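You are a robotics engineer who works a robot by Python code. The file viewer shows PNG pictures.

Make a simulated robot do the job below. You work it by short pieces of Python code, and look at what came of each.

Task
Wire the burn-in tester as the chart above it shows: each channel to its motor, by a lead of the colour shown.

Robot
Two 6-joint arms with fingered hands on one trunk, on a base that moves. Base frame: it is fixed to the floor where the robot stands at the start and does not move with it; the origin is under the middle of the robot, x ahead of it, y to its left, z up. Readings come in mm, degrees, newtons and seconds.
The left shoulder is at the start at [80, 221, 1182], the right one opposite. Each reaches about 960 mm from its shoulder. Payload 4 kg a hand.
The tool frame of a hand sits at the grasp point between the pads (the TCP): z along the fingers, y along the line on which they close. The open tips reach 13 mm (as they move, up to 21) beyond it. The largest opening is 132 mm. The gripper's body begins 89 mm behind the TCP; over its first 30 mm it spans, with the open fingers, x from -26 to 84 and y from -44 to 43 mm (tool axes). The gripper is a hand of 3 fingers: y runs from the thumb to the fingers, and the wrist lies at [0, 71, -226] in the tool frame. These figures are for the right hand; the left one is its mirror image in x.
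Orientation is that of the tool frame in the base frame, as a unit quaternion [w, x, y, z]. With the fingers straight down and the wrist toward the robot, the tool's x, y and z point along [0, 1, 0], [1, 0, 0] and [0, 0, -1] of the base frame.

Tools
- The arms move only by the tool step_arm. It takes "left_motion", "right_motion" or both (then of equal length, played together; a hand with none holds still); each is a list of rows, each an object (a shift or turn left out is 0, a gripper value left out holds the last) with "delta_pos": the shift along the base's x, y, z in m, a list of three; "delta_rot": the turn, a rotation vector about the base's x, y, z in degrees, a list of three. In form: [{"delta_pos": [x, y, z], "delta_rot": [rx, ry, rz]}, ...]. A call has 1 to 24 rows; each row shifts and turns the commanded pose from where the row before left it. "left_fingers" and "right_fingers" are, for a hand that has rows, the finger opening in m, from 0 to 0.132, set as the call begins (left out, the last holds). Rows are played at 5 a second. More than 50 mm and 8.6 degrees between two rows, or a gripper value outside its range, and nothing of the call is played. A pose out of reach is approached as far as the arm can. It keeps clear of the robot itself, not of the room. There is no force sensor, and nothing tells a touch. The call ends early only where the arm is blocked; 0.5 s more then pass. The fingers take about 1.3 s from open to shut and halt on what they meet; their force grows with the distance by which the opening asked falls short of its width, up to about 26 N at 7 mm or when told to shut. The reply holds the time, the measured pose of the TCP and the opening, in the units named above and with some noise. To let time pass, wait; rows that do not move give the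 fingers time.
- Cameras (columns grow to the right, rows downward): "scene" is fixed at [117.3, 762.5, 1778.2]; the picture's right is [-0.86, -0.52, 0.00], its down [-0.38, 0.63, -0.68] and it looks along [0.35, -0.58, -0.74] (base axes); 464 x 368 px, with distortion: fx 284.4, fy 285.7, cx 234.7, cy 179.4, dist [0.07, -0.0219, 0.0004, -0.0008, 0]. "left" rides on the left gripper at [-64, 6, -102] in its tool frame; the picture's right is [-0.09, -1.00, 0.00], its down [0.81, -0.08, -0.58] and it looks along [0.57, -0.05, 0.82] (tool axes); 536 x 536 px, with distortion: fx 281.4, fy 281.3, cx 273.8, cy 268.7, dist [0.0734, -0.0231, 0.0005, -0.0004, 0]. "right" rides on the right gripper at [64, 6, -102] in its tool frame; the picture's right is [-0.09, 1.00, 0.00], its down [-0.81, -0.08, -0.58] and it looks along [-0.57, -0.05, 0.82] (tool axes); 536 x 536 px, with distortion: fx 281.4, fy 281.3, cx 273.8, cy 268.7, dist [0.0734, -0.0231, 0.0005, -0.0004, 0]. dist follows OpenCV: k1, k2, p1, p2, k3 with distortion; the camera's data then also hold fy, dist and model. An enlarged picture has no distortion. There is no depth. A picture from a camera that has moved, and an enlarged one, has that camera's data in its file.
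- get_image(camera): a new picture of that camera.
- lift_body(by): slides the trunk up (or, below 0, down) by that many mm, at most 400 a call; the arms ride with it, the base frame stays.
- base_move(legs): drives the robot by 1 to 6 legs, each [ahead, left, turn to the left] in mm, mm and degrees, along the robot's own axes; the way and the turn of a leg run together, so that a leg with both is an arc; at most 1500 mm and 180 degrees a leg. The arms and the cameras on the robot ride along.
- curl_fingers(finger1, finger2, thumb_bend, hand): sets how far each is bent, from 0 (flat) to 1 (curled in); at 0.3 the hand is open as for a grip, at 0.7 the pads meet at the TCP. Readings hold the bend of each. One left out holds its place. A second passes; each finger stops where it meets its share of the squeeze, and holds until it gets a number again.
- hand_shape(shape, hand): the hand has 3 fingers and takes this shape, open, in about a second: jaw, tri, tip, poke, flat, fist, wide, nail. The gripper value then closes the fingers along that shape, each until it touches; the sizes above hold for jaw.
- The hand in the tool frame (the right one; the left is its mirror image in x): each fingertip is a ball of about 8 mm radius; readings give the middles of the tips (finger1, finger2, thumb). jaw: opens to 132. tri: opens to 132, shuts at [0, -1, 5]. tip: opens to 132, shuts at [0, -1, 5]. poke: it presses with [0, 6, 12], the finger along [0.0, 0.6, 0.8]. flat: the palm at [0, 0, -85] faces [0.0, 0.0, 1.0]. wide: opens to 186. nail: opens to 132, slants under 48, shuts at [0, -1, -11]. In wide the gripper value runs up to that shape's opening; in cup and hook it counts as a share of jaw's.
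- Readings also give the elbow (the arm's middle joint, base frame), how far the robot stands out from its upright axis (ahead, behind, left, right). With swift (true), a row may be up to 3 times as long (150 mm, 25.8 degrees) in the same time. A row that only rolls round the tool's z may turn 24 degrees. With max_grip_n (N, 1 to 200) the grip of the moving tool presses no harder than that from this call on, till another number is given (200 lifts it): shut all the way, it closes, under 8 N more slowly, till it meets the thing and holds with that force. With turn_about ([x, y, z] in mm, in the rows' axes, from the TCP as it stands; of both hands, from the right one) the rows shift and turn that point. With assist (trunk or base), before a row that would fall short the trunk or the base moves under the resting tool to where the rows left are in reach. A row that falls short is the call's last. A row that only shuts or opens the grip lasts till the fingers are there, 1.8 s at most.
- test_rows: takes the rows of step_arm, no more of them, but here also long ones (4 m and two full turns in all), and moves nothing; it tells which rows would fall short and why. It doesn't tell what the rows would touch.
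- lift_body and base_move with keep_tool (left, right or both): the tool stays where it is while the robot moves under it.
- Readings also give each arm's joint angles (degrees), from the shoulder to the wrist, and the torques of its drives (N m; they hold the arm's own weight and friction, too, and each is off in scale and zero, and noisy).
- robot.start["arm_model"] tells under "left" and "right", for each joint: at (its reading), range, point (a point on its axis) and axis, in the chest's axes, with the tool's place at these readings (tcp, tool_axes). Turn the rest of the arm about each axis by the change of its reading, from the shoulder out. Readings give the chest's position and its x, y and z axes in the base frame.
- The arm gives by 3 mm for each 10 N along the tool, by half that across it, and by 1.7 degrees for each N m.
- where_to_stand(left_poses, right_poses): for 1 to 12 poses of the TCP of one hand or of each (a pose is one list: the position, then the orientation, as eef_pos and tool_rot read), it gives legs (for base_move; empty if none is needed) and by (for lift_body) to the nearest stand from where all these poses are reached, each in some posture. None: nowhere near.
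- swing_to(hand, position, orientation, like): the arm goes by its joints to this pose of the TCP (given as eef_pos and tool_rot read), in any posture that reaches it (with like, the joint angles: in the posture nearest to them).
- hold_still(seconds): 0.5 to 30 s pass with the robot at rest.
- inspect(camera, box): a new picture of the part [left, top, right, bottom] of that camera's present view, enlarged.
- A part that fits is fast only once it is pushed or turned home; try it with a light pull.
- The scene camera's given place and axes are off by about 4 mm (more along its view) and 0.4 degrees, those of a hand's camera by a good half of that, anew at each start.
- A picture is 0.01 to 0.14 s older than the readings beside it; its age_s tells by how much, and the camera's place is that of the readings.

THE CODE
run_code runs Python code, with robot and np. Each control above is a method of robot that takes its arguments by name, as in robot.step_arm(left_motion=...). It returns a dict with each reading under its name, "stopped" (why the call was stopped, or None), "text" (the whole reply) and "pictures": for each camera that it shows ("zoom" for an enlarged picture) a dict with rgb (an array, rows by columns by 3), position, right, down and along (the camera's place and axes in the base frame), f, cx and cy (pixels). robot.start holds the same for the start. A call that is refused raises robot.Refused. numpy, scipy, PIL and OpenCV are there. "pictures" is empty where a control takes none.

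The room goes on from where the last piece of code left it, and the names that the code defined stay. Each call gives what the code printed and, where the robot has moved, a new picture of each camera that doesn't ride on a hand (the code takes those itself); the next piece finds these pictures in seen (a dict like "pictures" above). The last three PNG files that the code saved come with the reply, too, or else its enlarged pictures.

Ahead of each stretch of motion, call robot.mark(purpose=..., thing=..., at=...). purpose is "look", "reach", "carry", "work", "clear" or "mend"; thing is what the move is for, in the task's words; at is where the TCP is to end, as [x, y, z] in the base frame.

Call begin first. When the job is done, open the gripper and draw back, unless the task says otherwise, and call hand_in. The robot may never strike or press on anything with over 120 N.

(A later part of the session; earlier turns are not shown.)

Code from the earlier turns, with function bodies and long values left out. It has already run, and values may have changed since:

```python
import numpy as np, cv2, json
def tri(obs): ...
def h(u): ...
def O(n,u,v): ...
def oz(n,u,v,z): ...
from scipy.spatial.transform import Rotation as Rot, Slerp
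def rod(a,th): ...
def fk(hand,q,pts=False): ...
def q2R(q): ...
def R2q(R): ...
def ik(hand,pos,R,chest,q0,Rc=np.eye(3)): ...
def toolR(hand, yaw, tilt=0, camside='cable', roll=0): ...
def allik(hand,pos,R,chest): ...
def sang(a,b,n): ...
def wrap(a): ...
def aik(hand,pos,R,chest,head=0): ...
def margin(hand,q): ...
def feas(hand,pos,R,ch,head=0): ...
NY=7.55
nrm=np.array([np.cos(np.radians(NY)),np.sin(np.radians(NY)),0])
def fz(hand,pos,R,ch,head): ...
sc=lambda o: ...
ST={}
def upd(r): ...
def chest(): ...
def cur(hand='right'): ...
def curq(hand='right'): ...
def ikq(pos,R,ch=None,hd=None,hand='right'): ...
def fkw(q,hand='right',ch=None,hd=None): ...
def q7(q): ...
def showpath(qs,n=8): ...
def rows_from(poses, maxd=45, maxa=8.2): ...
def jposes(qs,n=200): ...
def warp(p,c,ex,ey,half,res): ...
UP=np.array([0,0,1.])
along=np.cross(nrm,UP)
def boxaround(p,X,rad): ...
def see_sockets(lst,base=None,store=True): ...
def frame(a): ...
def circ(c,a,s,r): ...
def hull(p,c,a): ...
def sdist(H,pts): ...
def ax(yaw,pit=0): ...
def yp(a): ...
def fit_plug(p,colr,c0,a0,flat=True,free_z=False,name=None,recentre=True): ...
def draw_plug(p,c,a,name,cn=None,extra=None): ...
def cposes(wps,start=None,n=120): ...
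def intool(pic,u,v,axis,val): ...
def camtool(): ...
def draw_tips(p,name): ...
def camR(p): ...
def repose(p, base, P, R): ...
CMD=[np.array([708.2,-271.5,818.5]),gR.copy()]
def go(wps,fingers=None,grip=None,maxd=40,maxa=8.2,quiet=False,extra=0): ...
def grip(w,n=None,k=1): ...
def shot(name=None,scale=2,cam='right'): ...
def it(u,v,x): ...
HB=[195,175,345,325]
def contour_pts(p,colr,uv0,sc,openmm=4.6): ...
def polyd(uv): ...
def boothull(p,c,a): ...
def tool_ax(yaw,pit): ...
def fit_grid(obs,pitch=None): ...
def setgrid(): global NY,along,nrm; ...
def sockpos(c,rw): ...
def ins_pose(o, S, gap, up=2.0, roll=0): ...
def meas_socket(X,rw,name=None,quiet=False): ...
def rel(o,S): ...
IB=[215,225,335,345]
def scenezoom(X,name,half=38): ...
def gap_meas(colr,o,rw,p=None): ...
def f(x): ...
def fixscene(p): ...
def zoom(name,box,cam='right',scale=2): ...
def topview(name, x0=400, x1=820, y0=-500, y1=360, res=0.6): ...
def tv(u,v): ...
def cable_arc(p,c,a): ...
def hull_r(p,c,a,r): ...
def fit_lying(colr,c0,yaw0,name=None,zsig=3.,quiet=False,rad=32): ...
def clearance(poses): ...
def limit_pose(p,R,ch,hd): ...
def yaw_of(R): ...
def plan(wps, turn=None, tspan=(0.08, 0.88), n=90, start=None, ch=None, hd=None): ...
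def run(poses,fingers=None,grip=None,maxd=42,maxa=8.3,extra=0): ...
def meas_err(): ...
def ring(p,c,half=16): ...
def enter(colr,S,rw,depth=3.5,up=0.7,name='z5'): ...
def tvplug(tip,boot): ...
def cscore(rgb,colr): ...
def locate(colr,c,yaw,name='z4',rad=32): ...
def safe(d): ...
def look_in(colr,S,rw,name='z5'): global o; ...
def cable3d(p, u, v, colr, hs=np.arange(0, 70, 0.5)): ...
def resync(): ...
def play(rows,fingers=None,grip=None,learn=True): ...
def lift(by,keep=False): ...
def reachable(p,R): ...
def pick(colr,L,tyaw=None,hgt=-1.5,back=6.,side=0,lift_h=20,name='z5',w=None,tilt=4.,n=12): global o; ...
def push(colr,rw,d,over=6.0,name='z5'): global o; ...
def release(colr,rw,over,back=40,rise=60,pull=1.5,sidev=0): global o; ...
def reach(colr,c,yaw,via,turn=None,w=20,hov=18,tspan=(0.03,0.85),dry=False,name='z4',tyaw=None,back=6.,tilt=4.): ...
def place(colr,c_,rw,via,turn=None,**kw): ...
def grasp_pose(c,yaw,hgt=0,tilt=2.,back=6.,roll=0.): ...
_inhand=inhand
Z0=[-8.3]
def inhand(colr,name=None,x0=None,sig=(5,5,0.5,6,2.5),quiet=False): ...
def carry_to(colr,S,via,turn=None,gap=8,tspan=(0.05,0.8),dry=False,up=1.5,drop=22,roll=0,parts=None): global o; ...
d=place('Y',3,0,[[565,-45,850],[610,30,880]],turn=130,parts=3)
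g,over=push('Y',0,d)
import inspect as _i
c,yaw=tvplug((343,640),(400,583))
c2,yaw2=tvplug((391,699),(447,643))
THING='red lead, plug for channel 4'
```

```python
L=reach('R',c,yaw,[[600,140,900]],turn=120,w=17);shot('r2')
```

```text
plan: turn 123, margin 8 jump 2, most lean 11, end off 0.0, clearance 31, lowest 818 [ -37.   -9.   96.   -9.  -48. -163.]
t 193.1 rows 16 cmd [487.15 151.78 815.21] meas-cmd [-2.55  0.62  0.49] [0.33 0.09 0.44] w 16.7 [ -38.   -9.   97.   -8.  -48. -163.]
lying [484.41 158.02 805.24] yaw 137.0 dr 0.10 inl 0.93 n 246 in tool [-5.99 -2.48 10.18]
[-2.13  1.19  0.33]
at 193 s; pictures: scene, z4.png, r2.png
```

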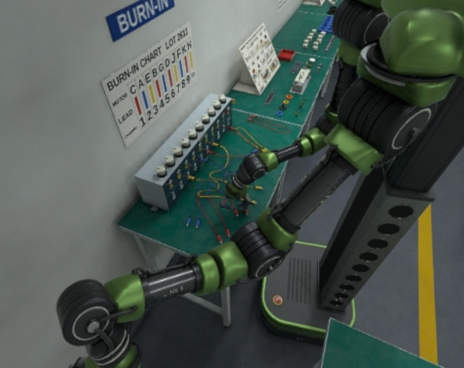

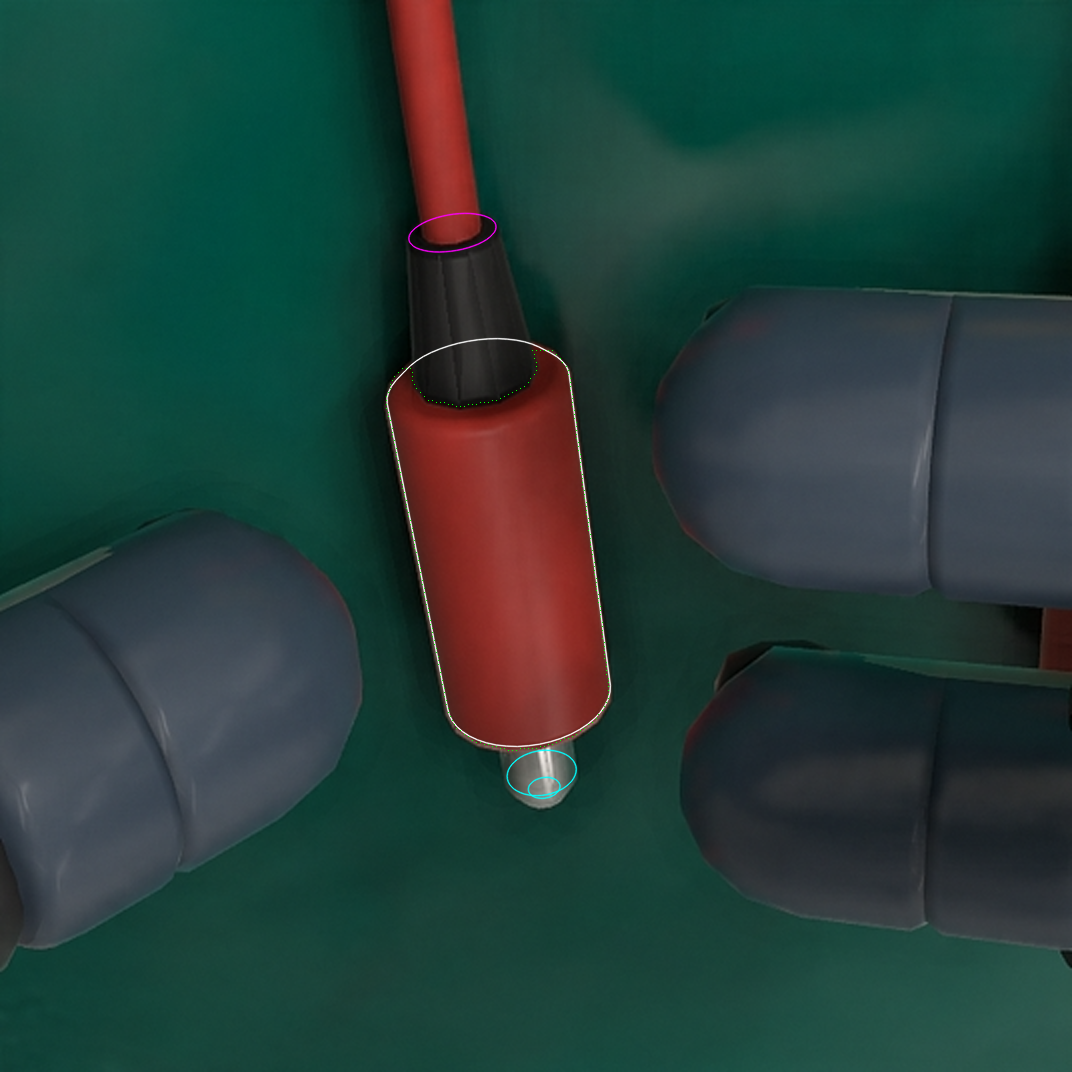

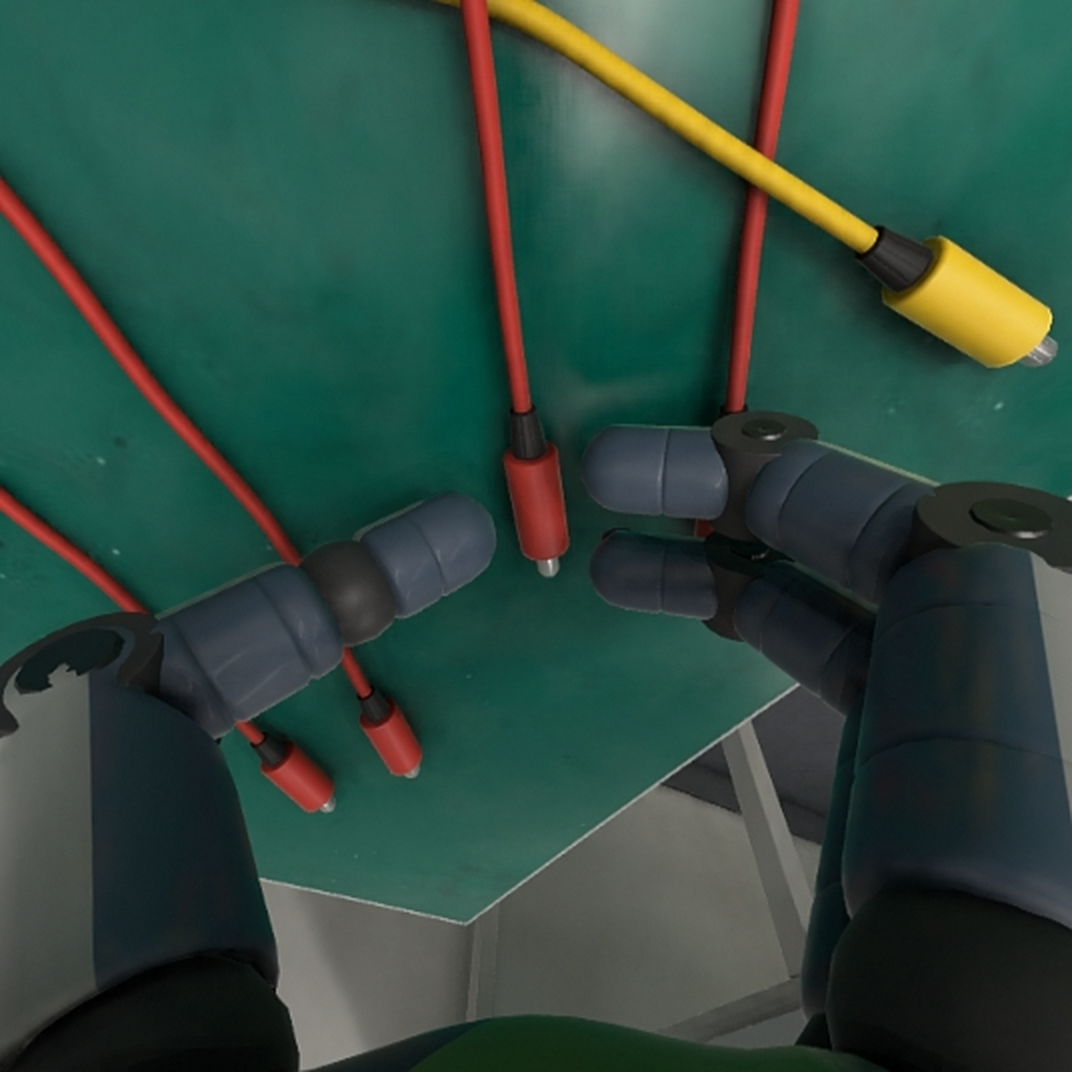

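```python
Z0[0]=-7.8;pick('R',L,side=-0.7)
```

```text
down: z 800.5 elbow torque change -3.4 [-1.75  1.34  4.22]
t 195.7 w 6.2 [[12.1, 10.4, -11.5], [-11.8, 11.6, -11.5], [0.4, -12.4, -12.0]] meas-cmd [-1.66  0.59  1.75]
w 6.2 [[12.1, 10.4, -11.5], [-11.8, 11.6, -11.5], [0.4, -12.4, -12.0]]
in hand [-7.66 -1.15 -7.89 -3.04  1.22] tip [-29.62  -2.31  -7.43] inl 0.92 n 118
at 197 s; pictures: scene, z3.png, z5.png
```

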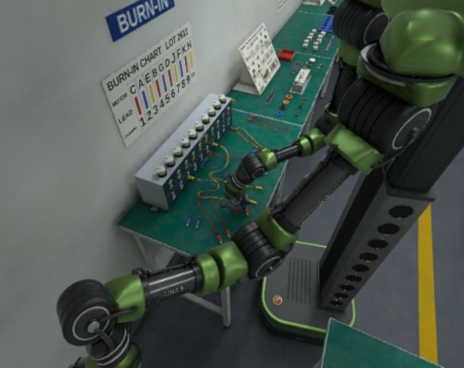

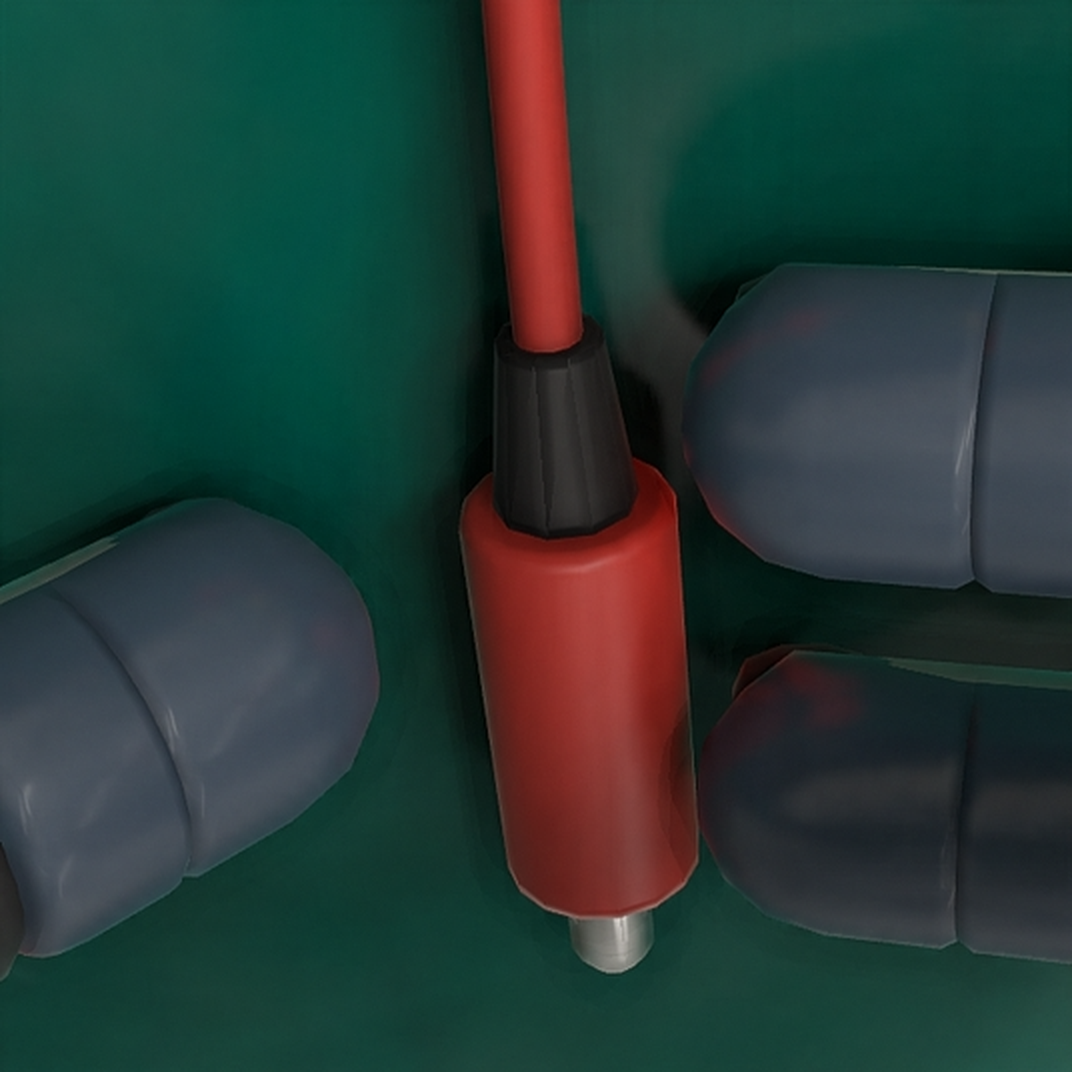

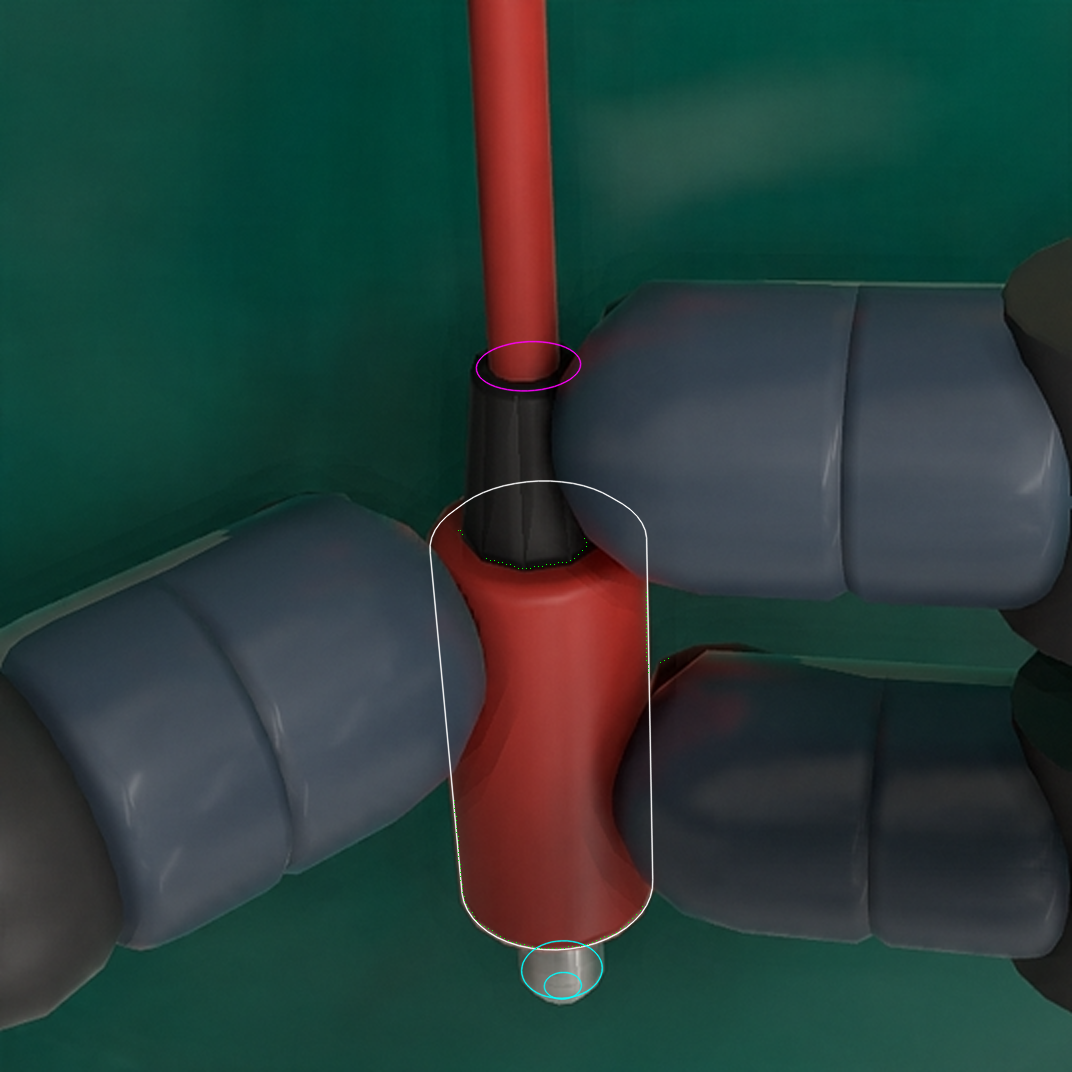

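```python
d=place('R',4,0,[[520,148,862],[640,95,880]],turn=-125,up=2.5)
```

```text
in hand [-7.68 -1.15 -7.86 -3.05  1.12] tip [-29.64  -2.32  -7.43] inl 0.91 n 118
plan: turn -126, margin 4 jump 2, most lean 4, end off 0.0, clearance 17, lowest 819 [-16.  22.  60. -37. -98. -63.]
t 201.2 rows 21 [720.83  59.2  832.11] err [-2.08 -1.02  1.52] w 5.8 [-16.  23.  60. -38. -97. -64.] [-0.11, 16.77, 0.1, 6.7, -0.46, -0.08, -0.16]
in hand [-7.65 -1.29 -7.84 -3.19  0.77] tip [-29.61  -2.52  -7.54] inl 0.98 n 130
socket moved fwd 1.91 along -1.20 up -1.48  r 8.954 n 517  on plane: along -1.25 up 0.14
tip rel socket: fwd -9.94 along 1.40 up 1.58 axis yaw/pitch 7.5 2.8
t 202.8 cmd [733.65  62.24 831.62] meas-cmd [-2.85 -1.04  0.88] [-0.18 -0.38  0.34] w 5.8
[1.22, 18.95, -0.25, 7.77, -0.83, 0.26, 0.04]
in hand [-6.54 -1.16 -7.78 -2.75  0.44] tip [-28.51  -2.21  -7.61] inl 0.93 n 126
socket moved fwd 1.35 along -0.05 up -1.24  r 8.981 n 356  on plane: along -0.10 up 0.15
tip rel socket: fwd 1.03 along -0.20 up 1.28 axis yaw/pitch 8.0 1.0
at 203 s; pictures: scene, z4.png, z3.png
```

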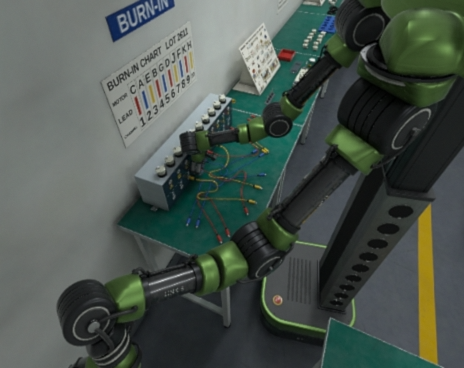

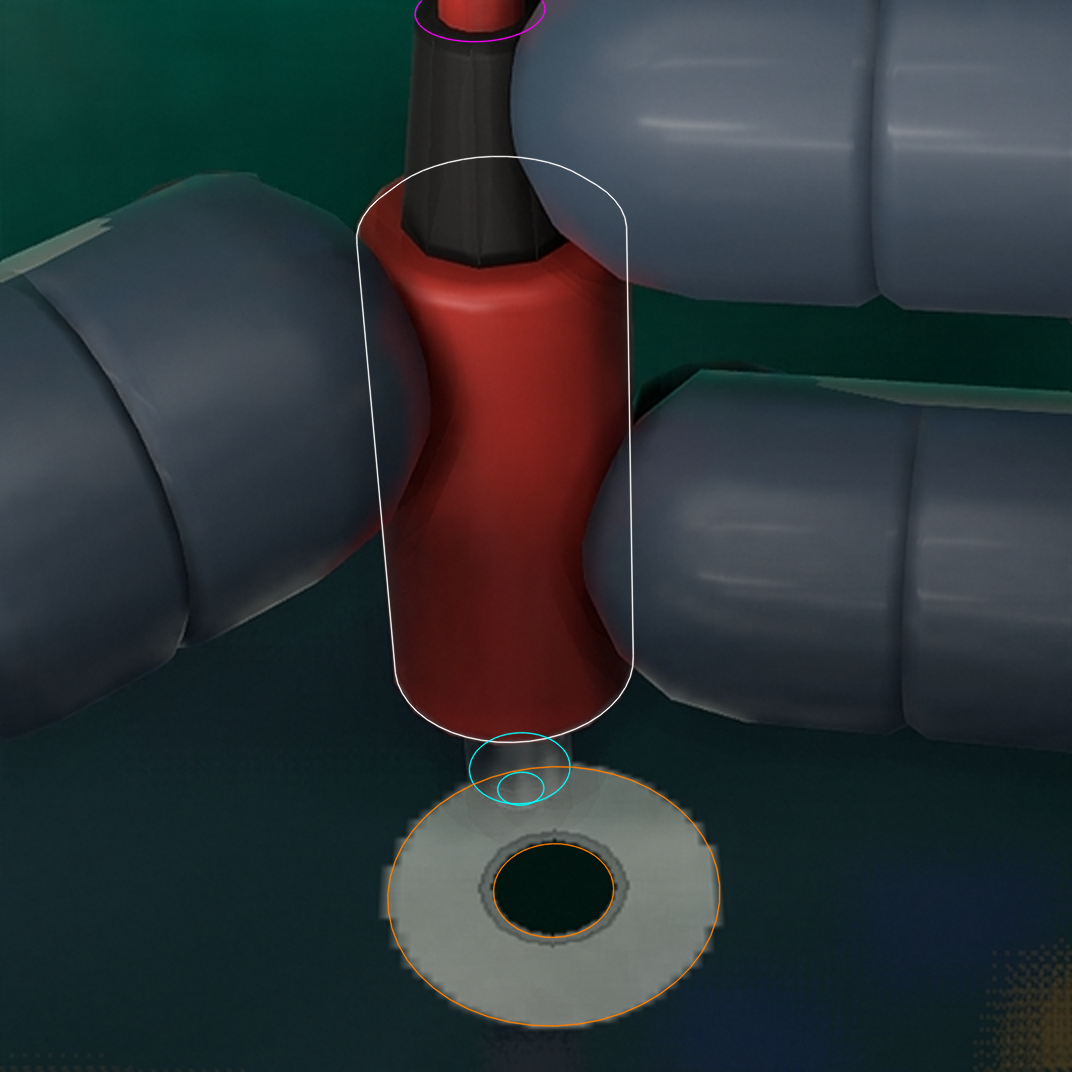

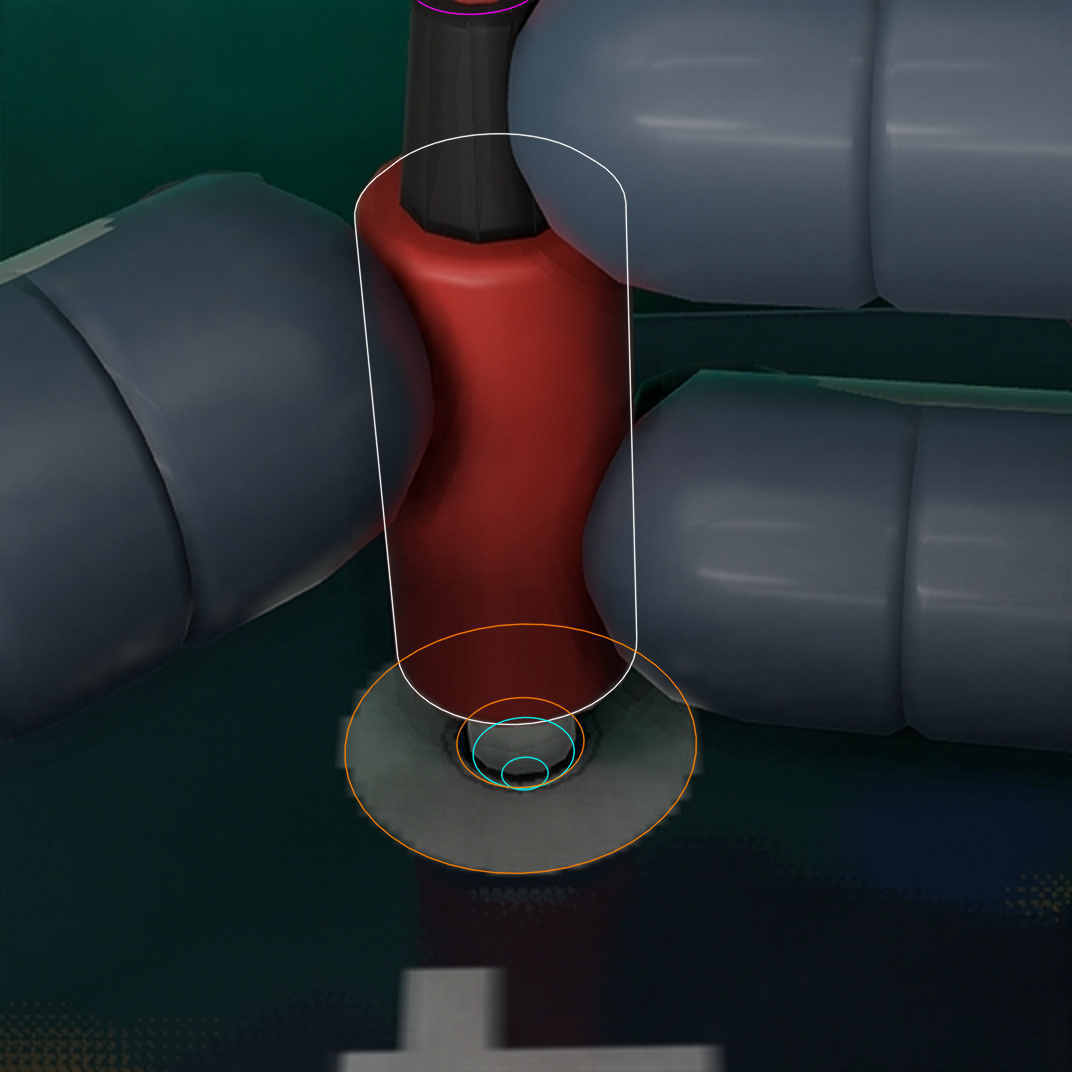

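```python
g,over=push('R',0,d)
if g<1.0: release('R',0,over);topview('top',res=0.55)
```

```text
time: 204.8
left_eef_pos: [376.0, 830.5, 1081.4]
left_tool_rot: [-0.047, 0.553, 0.796, 0.243]
left_gripper_width: 132.0
left_shape: jaw
left_bend: [0.3, 0.3, 0.3]
left_fingertips: [[-12.2, 73.5, 5.5], [11.2, 74.2, 4.6], [-0.3, -74.6, 4.0]]
left_joint angles: [40.7, 37.4, 0.0, 77.5, -30.5, -115.6, -46.9]
left_joint torques: [1.18, 27.72, 0.04, 5.27, -0.35, 0.1, 0.29]
left_elbow: [240.2, 461.2, 1193.8]
right_eef_pos: [734.5, 61.4, 830.4]
right_tool_rot: [0.015, -0.1, 0.995, -0.003]
right_gripper_width: 5.0
right_shape: nail
right_bend: [0.74, 0.73, 0.57]
right_fingertips: [[12.7, 9.5, -9.7], [-1 ... : [4.9, 30.45, -0.3, 13.18, -3.12, 3.9, 1.72]
right_elbow: [444.3, -56.6, 1159.1]
right joints allow a turn about the tool's z of: [60.0, -100.0]
trunk travel left (down, up): [-722.0, 118.0]
robot x, y, heading: [118.8, -3.4, 20.5]
stands out: [656.0, 290.0, 706.0, 305.0]
chest position: [116.2, 2.9, 1470.3]
chest axes: [[0.9369, 0.3496, 0.0003], [-0.3496, 0.9369, -0.0022], [-0.0011, 0.002, 1.0]]
CMD was [747.51  63.99 830.98]
Traceback (most recent call last):
  File "code92", line 1, in <module>
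    g,over=push('R',0,d)
           ~~~~^^^^^^^^^
  File "code73", line 5, in push
    r=play([{'delta_pos':((nrm*0.3+cor)/1000).tolist()}]+[{'delta_pos':(nrm*(dist-0.3)/n/1000).tolist()}]*n+[{'delta_pos':[0,0,0]}],0,200)
  File "code71", line 16, in play
    print(r['text'][:600],'...',r['text'][-400:]);print('CMD was',CMD[0]);CMD[1]=R;resync();raise RuntimeError('arm did not follow')
                                                                                            ^^^^^^^^^^^^^^^^^^^^^^^^^^^^^^^^^^^^^^^^
RuntimeError: arm did not follow
at 205 s; pictures: scene
```

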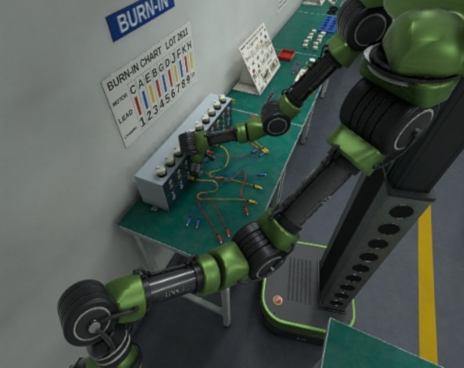

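```python
print(ST['text'] if 'text' in ST else ST)
print(CMD)
zoom('z5',IB);shot('r2')
```

```text
{'stopped': None, 'time': 204.8, 'left_eef_pos': [376.0, 830.5, 1081.4], 'left_tool_rot': [-0.047, 0.553, 0.796, 0.243], 'left_gripper_width': 132.0, 'left_shape': 'jaw', 'left_bend': [0.3, 0.3, 0.3], 'left_fingertips': [[-12.2, 73.5, 5.5], [11.2, 74.2, 4.6], [-0.3, -74.6, 4.0]], 'left_joint angles': [40.7, 37.4, 0.0, 77.5, -30.5, -115.6, -46.9], 'left_joint torques': [1.18, 27.72, 0.04, 5.27, -0.35, 0.1, 0.29], 'left_elbow': [240.2, 461.2, 1193.8], 'right_eef_pos': [734.5, 61.4, 830.4], 'right_tool_rot': [0.015, -0.1, 0.995, -0.003], 'right_gripper_width': 5.0, 'right_shape': 'nail', 'right_bend': [0.74, 0.73, 0.57], 'right_fingertips': [[12.7, 9.5, -9.7], [-11.8, 11.6, -11.5], [0.2, -8.4, -14.1]], 'right_joint angles': [-14.2, 28.6, 0.0, 50.1, -37.2, -94.8, -63.9], 'right_joint torques': [4.9, 30.45, -0.3, 13.18, -3.12, 3.9, 1.72], 'right_elbow': [444.3, -56.6, 1159.1], 'trunk travel left (down, up)': [-722.0, 118.0], 'robot x, y, heading': [118.8, -3.4, 20.5], 'stands out': [656.0, 290.0, 706.0, 305.0], 'chest position': [116.2, 2.9, 1470.3], 'chest axes': [[0.9369, 0.3496, 0.0003], [-0.3496, 0.9369, -0.0022], [-0.0011, 0.002, 1.0]], 'arm_model': {'left': {'at': [41.0, 37.2, 0.0, 77.62, -30.36, -115.33, -46.99], 'range': [[-107.0, 107.0], [-66.0, 124.0], [0.0, 0.0], [2.0, 147.0], [-164.0, 164.0], [-115.0, 115.0], [-172.0, 172.0]], 'point': [[76.2, 219.4, 104.2], [76.5, 219.5, 0.6], [128.1, 264.3, -88.8], [271.3, 388.4, -274.4], [358.3, 464.0, -262.5], [517.3, 602.4, -164.3], [493.3, 623.8, -226.4]], 'axis': [[-0.0029, -0.0011, 1.0], [0.656, -0.7548, 0.0011], [0.0, 0.0, 0.0], [0.656, -0.7548, 0.0011], [-0.6838, -0.5949, -0.4225], [0.7275, -0.5115, -0.4572], [0.343, -0.3059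, 0.8881]], 'slides': [False, False, False, False, False, False, False], 'tcp': [527.6, 684.9, -385.6], 'tool_axes': [[-0.0618, 0.9361, 0.3463], [0.9385, -0.0636, 0.3394], [0.3397, 0.346, -0.8746]]}, 'right': {'at': [-0.33, 79.26, 0.0, 129.04, -0.26, 111.94, 0.15], 'range': [[-107.0, 107.0], [-66.0, 124.0], [0.0, 0.0], [2.0, 147.0], [-164.0, 164.0], [-115.0, 115.0], [-172.0, 172.0]], 'point': [[76.2, -222.2, 103.7], [76.5, -222.1, 0.1], [187.1, -221.5, -20.5], [452.1, -219.9, -31.4], [433.3, -220.1, 82.9], [322.5, -221.0, 287.4], [277.9, -220.9, 233.5]], 'axis': [[0.0029, 0.0011, -1.0], [0.0058, -1.0, -0.0011], [0.0, 0.0, 0.0], [0.0058, -1.0, -0.0011], [-0.4766, -0.0037, 0.8791], [0.0018, -1.0, -0.0032], [-0.6373, 0.0013, -0.7706]], 'slides': [False, False, False, False, False, False, False], 'tcp': [253.4, -220.6, 61.3], 'tool_axes': [[0.0002, 1.0, 0.0015], [1.0, -0.0002, 0.0071], [0.0071, 0.0015, -1.0]]}}, "right joints allow a turn about the tool's z of": [60.0, -100.0], 'right hand out of reach, approached as far as the arm can': 'row 5 (row 5: the arm is stretched; short by 6.0 mm and 0.0 degrees)'}
[array([736.14,  61.63, 830.19]), array([[-0.98, -0.2 ,  0.03],
       [-0.2 ,  0.98, -0.  ],
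       [-0.03, -0.01, -1.  ]])]
at 205 s; pictures: z5.png, r2.png
```

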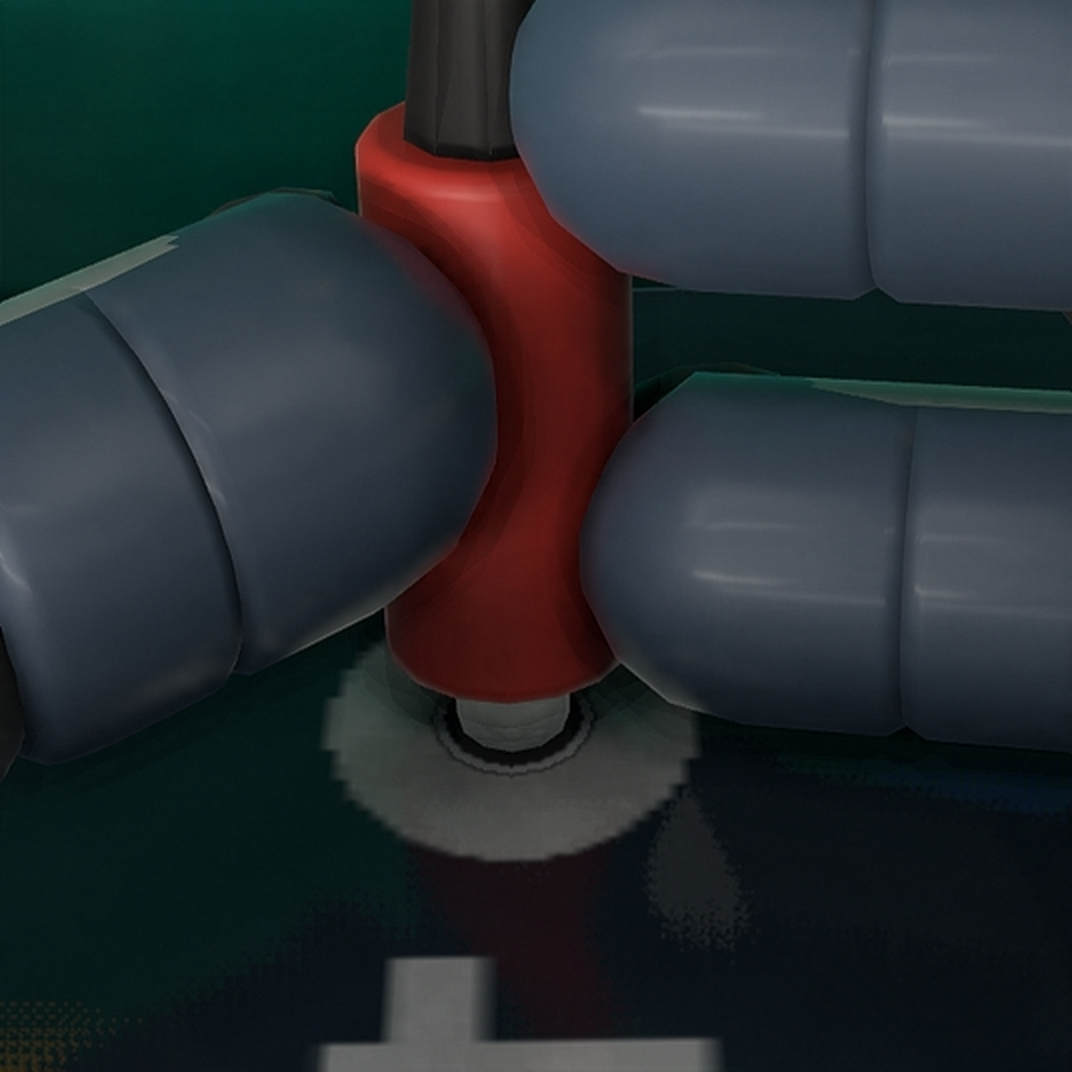

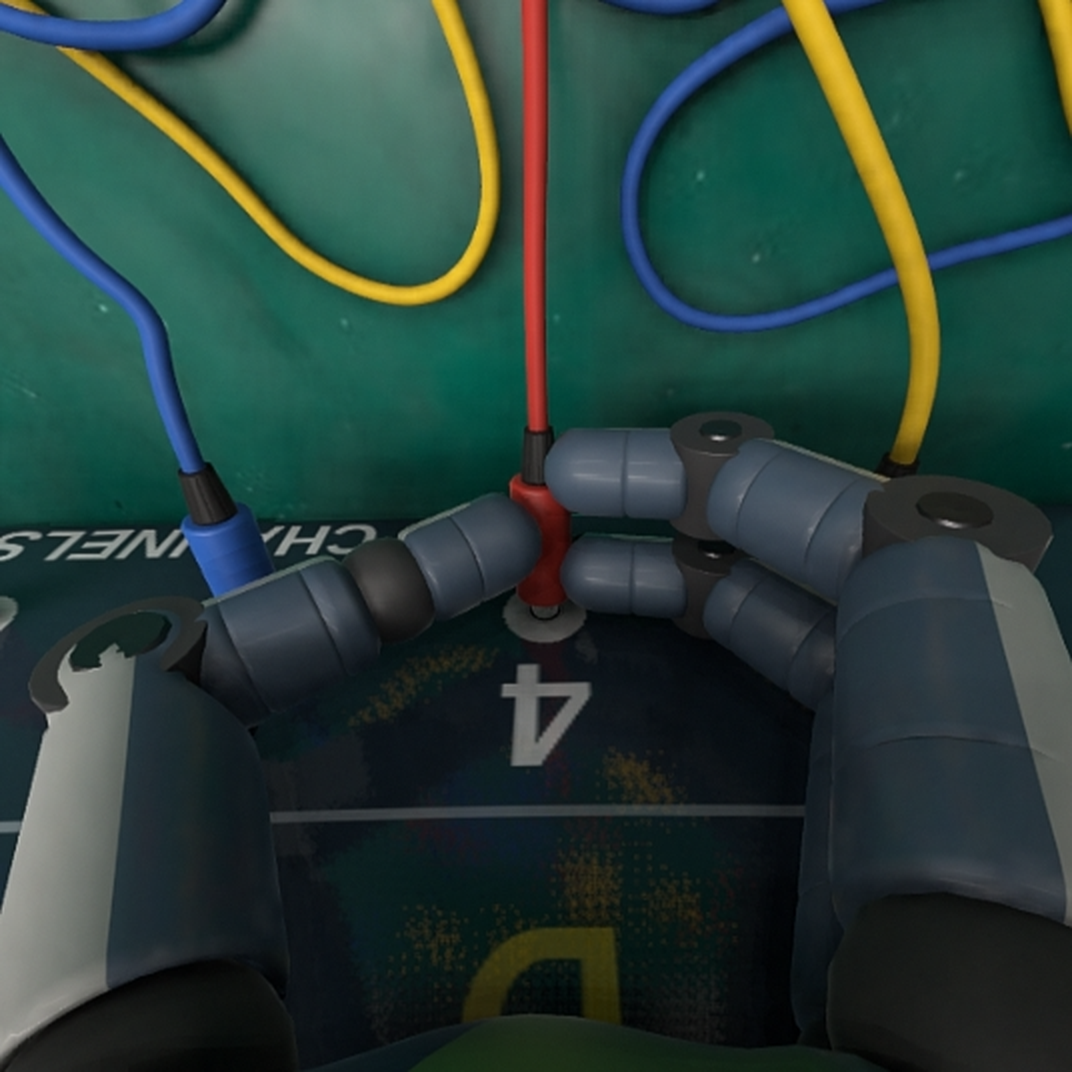

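```python
def Jac(q):
    p0,R0,_=fkw(q);J=np.zeros((6,6))
    for i in range(6):
        q2=np.array(q,float);q2[i]+=0.01;p,R,_=fkw(q2)
        J[:3,i]=(p-p0)/1000/np.radians(0.01);J[3:,i]=Rot.from_matrix(R@R0.T).as_rotvec()/np.radians(0.01)
    return J
q=curq();J=Jac(q);idx=[0,1,3,4,5,6]
t0=np.array([-0.11,16.77,0.1,6.7,-0.46,-0.08,-0.16])[idx];t1=np.array(ST['right_joint torques'])[idx]
W=np.linalg.solve(J.T,t1-t0);print('wrench',W,'F fwd/along/up',W[:3]@nrm,W[:3]@along,W[2])
F=np.linalg.lstsq(J[:3].T,t1-t0,rcond=None)[0];print('pure force',F@nrm,F@along,F[2],'res',J[:3].T@F-(t1-t0))
b=shot();print(b['position'],cur()[0],np.degrees(Rot.from_matrix(cur()[1]@toolR('right',NY+3,0).T).as_rotvec()))
for x0 in ([-5,-1.2,-6,-3,-6],[-4,-1.2,-7.5,-3,0],[-5,-1.2,-6,-3,8]):
    o2=_inhand('R','z4',np.array(x0,float),(5,5,2,6,10))
print(tool_ax(0,5))
S=sockpos(4,0);m=meas_socket(S,0);print(m)
print('clearance',clearance([tuple(CMD)]))
scenezoom(S-nrm*20+UP*50,'z3',45)
```

```text
wrench [26.21  3.32 -0.36 -0.37  1.09 -0.3 ] F fwd/along/up 26.41913787197247 0.17573912093170685 -0.35680695122670797
pure force 22.715756496614674 1.7387386690933093 1.822088182795806 res [-0.18 -0.32  0.46 -0.4   0.09  0.17]
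[670.81  55.83 931.26] [734.5  61.4 830.4] [-0.18 -1.74  0.88]
in hand [ -4.98  -1.14  -7.    -2.97 -10.78] tip [-26.56  -2.25 -11.11] inl 0.64 n 121
in hand [-4.21 -1.05 -7.92 -3.08 -9.19] tip [-25.9   -2.22 -11.43] inl 0.68 n 127
in hand [-4.43 -1.08 -7.65 -3.06 -9.6 ] tip [-26.09  -2.23 -11.32] inl 0.68 n 128
[-1.    0.    0.09]
socket moved fwd 2.24 along -0.40 up -1.78  r 8.887 n 342  on plane: along -0.49 up 0.52
(array([759.97,  64.07, 839.62]), array([757.74,  63.87, 841.92]), 342)
clearance (np.float64(0.0), np.float64(832.6638238696178))
at 205 s; pictures: z4.png, z3.png
```

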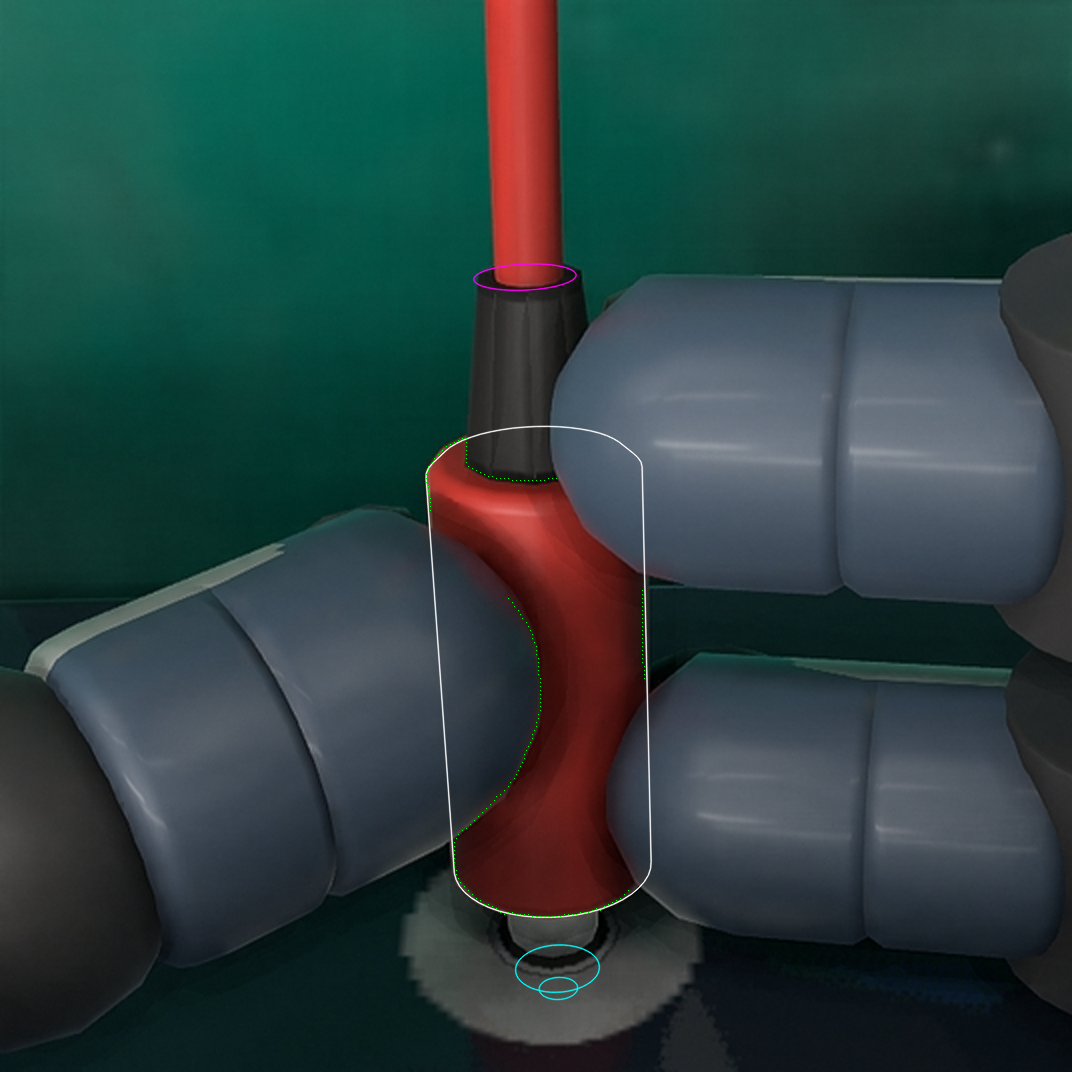

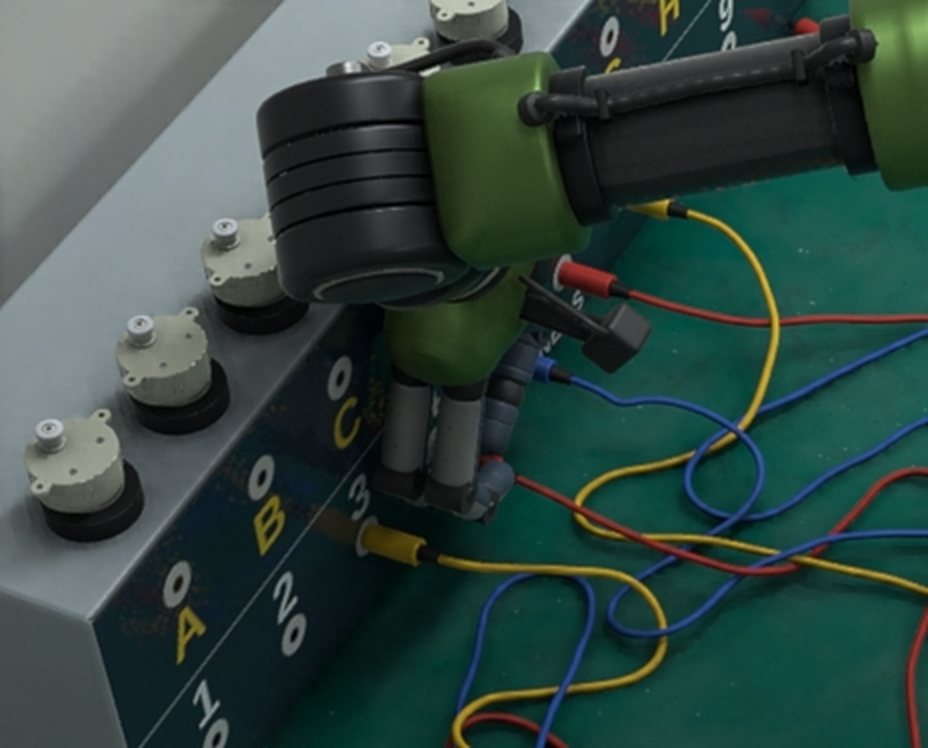

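```python
Rm=CMD[1].copy()
oprev=dict(at=tool_ax(-3.19,0.77),tipt=np.array([-29.61,-2.52,-7.54]))
_,Rcmd=ins_pose(oprev,S,0,up=0.7);print(np.degrees(Rot.from_matrix(Rm@Rcmd.T).as_rotvec()))
CMD[1]=Rcmd;CMD[0]=np.array([747.51,63.99,830.98])-nrm*2.73
robot.mark(purpose='mend',thing=THING,at=(CMD[0]-8*nrm).tolist())
r=play([{'delta_pos':(-nrm*4/1000).tolist()}]*2,0,5)
print(meas_err(),ST['right_joint torques'],ST['right_gripper_width'],ST['right_fingertips'])
o2=_inhand('R','z4',np.array([-4.5,-1.1,-7,-3,-9.]),(5,5,2,6,10));zoom('z5',IB)
```

```text
[-0.43 -0.29  0.68]
[-1.83 -0.41  0.62] [2.41, 20.82, -0.38, 8.03, -1.4, 0.8, 0.32] 4.2 [[12.7, 9.5, -9.7], [-11.8, 11.6, -11.5], [0.2, -8.4, -14.1]]
in hand [-4.34 -0.8  -7.33 -2.64 -7.15] tip [-26.15  -1.8  -10.07] inl 0.68 n 125
at 206 s; pictures: scene, z4.png, z5.png
```

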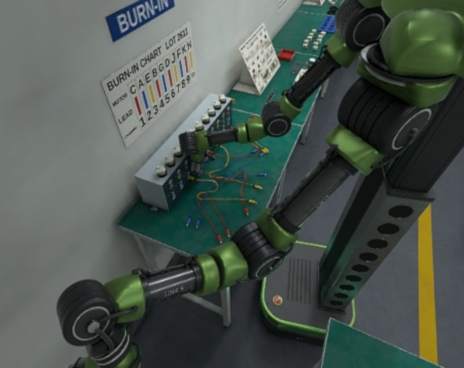

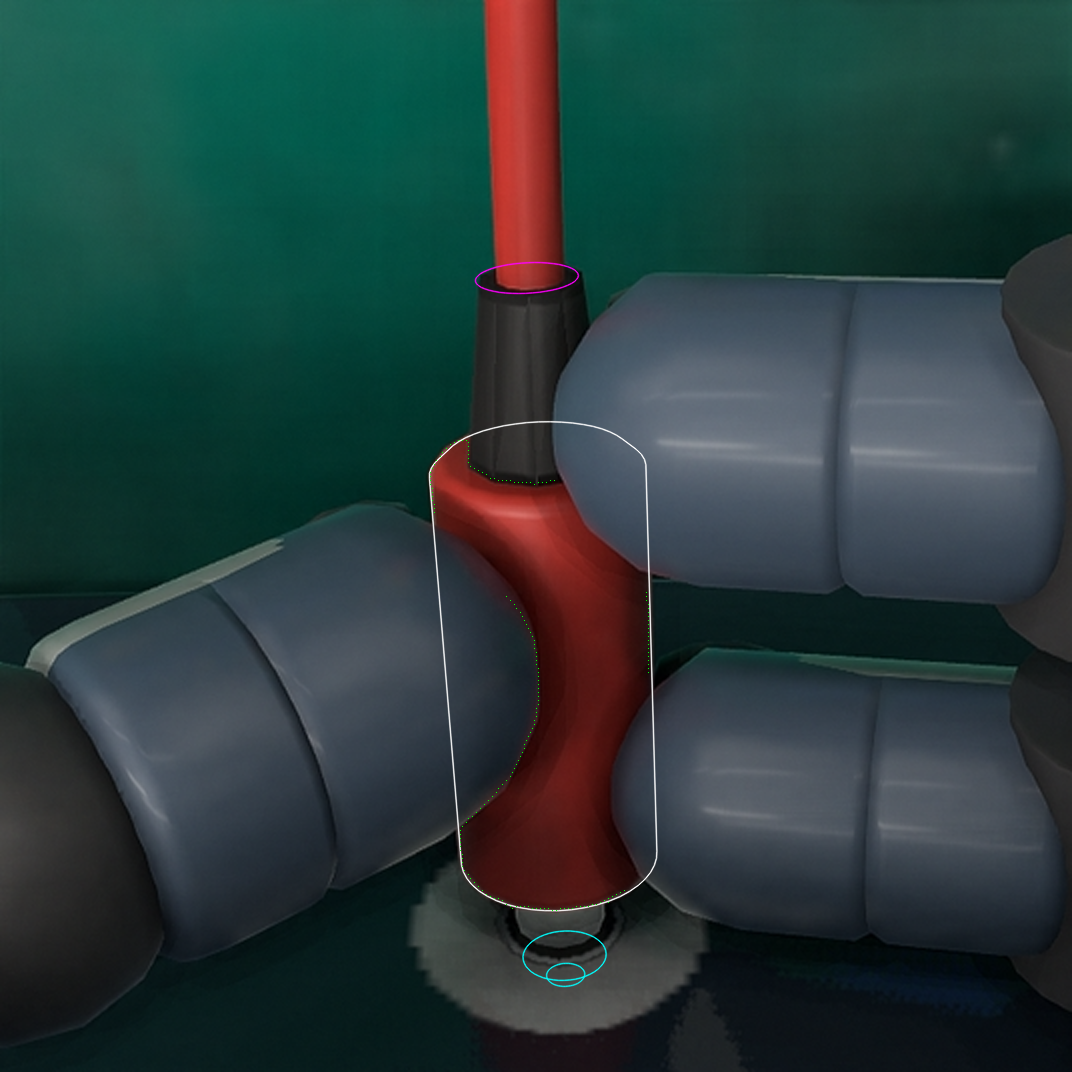

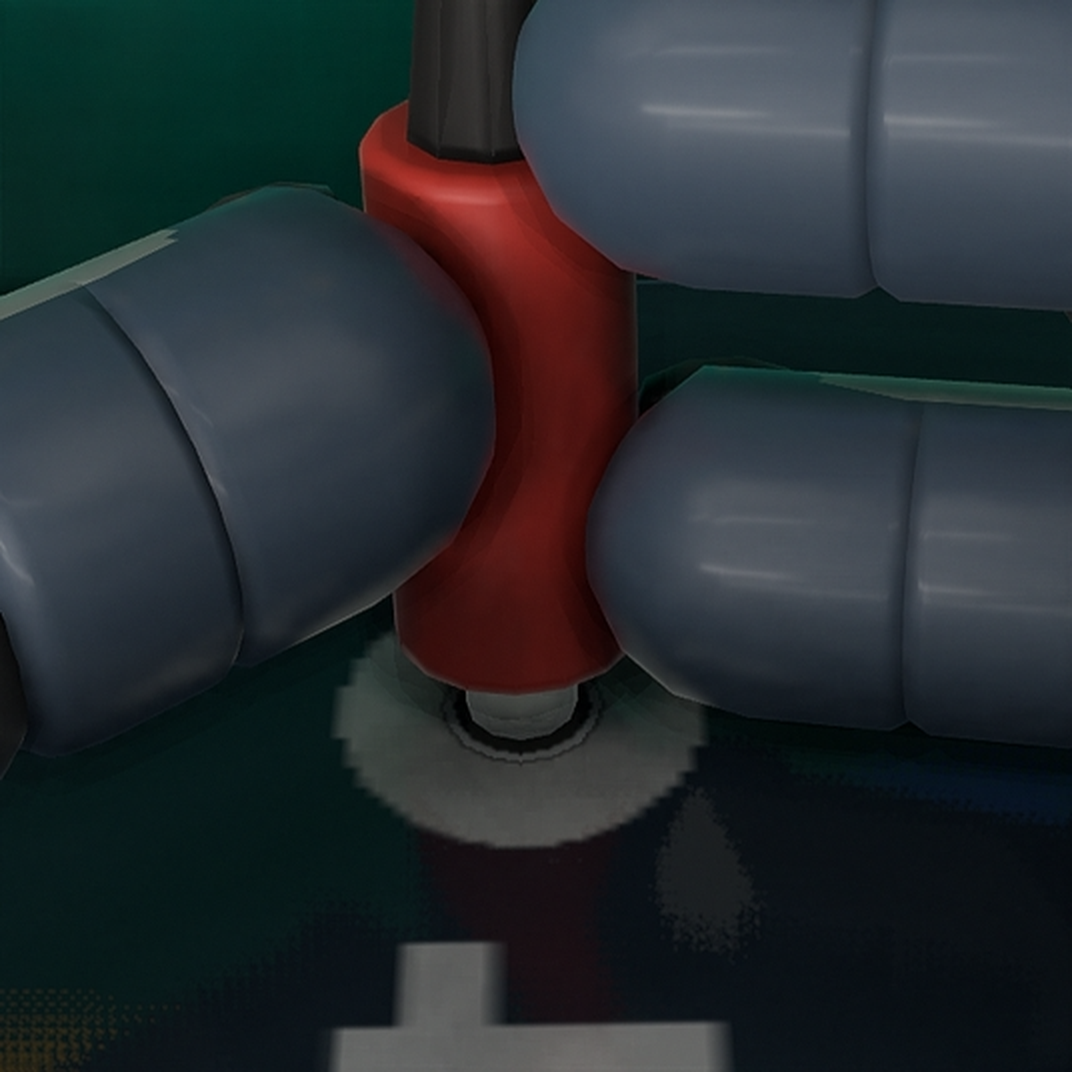

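```python
gp,gR=grasp_pose([716,56,805.5],10.5,-0.5,tilt=2.5,back=4.5);print(gp,reachable(gp,gR),ikq(gp,gR),clearance([(gp,gR)]))
assert reachable(gp,gR)
robot.mark(purpose='mend',thing=THING,at=gp.tolist())
go([(CMD[0]-7*nrm,CMD[1]),(gp+UP*16+nrm*2,gR),(gp+UP*4,gR),(gp,gR)],maxd=11)
print(ST['right_fingertips'],ST['right_joint torques']);zoom('z3',HB)
```

```text
[711.88  55.54 796.71] True [-15.18  25.4   49.21 -36.62 -91.95 -59.47] (np.float64(15.64692184716238), np.float64(799.1816117772321))
t 207.5 cmd [711.88  55.54 796.71] meas-cmd [ 0.02 -0.14  1.69] [-0.22 -0.17  0.4 ] w 1.9
[[11.8, 6.7, -11.7], [-12.2, 8.7, -10.6], [-0.3, -8.6, -13.9]] [-0.36, 14.42, -0.49, 5.77, -0.13, -0.35, -0.18]
at 208 s; pictures: scene, z3.png
```

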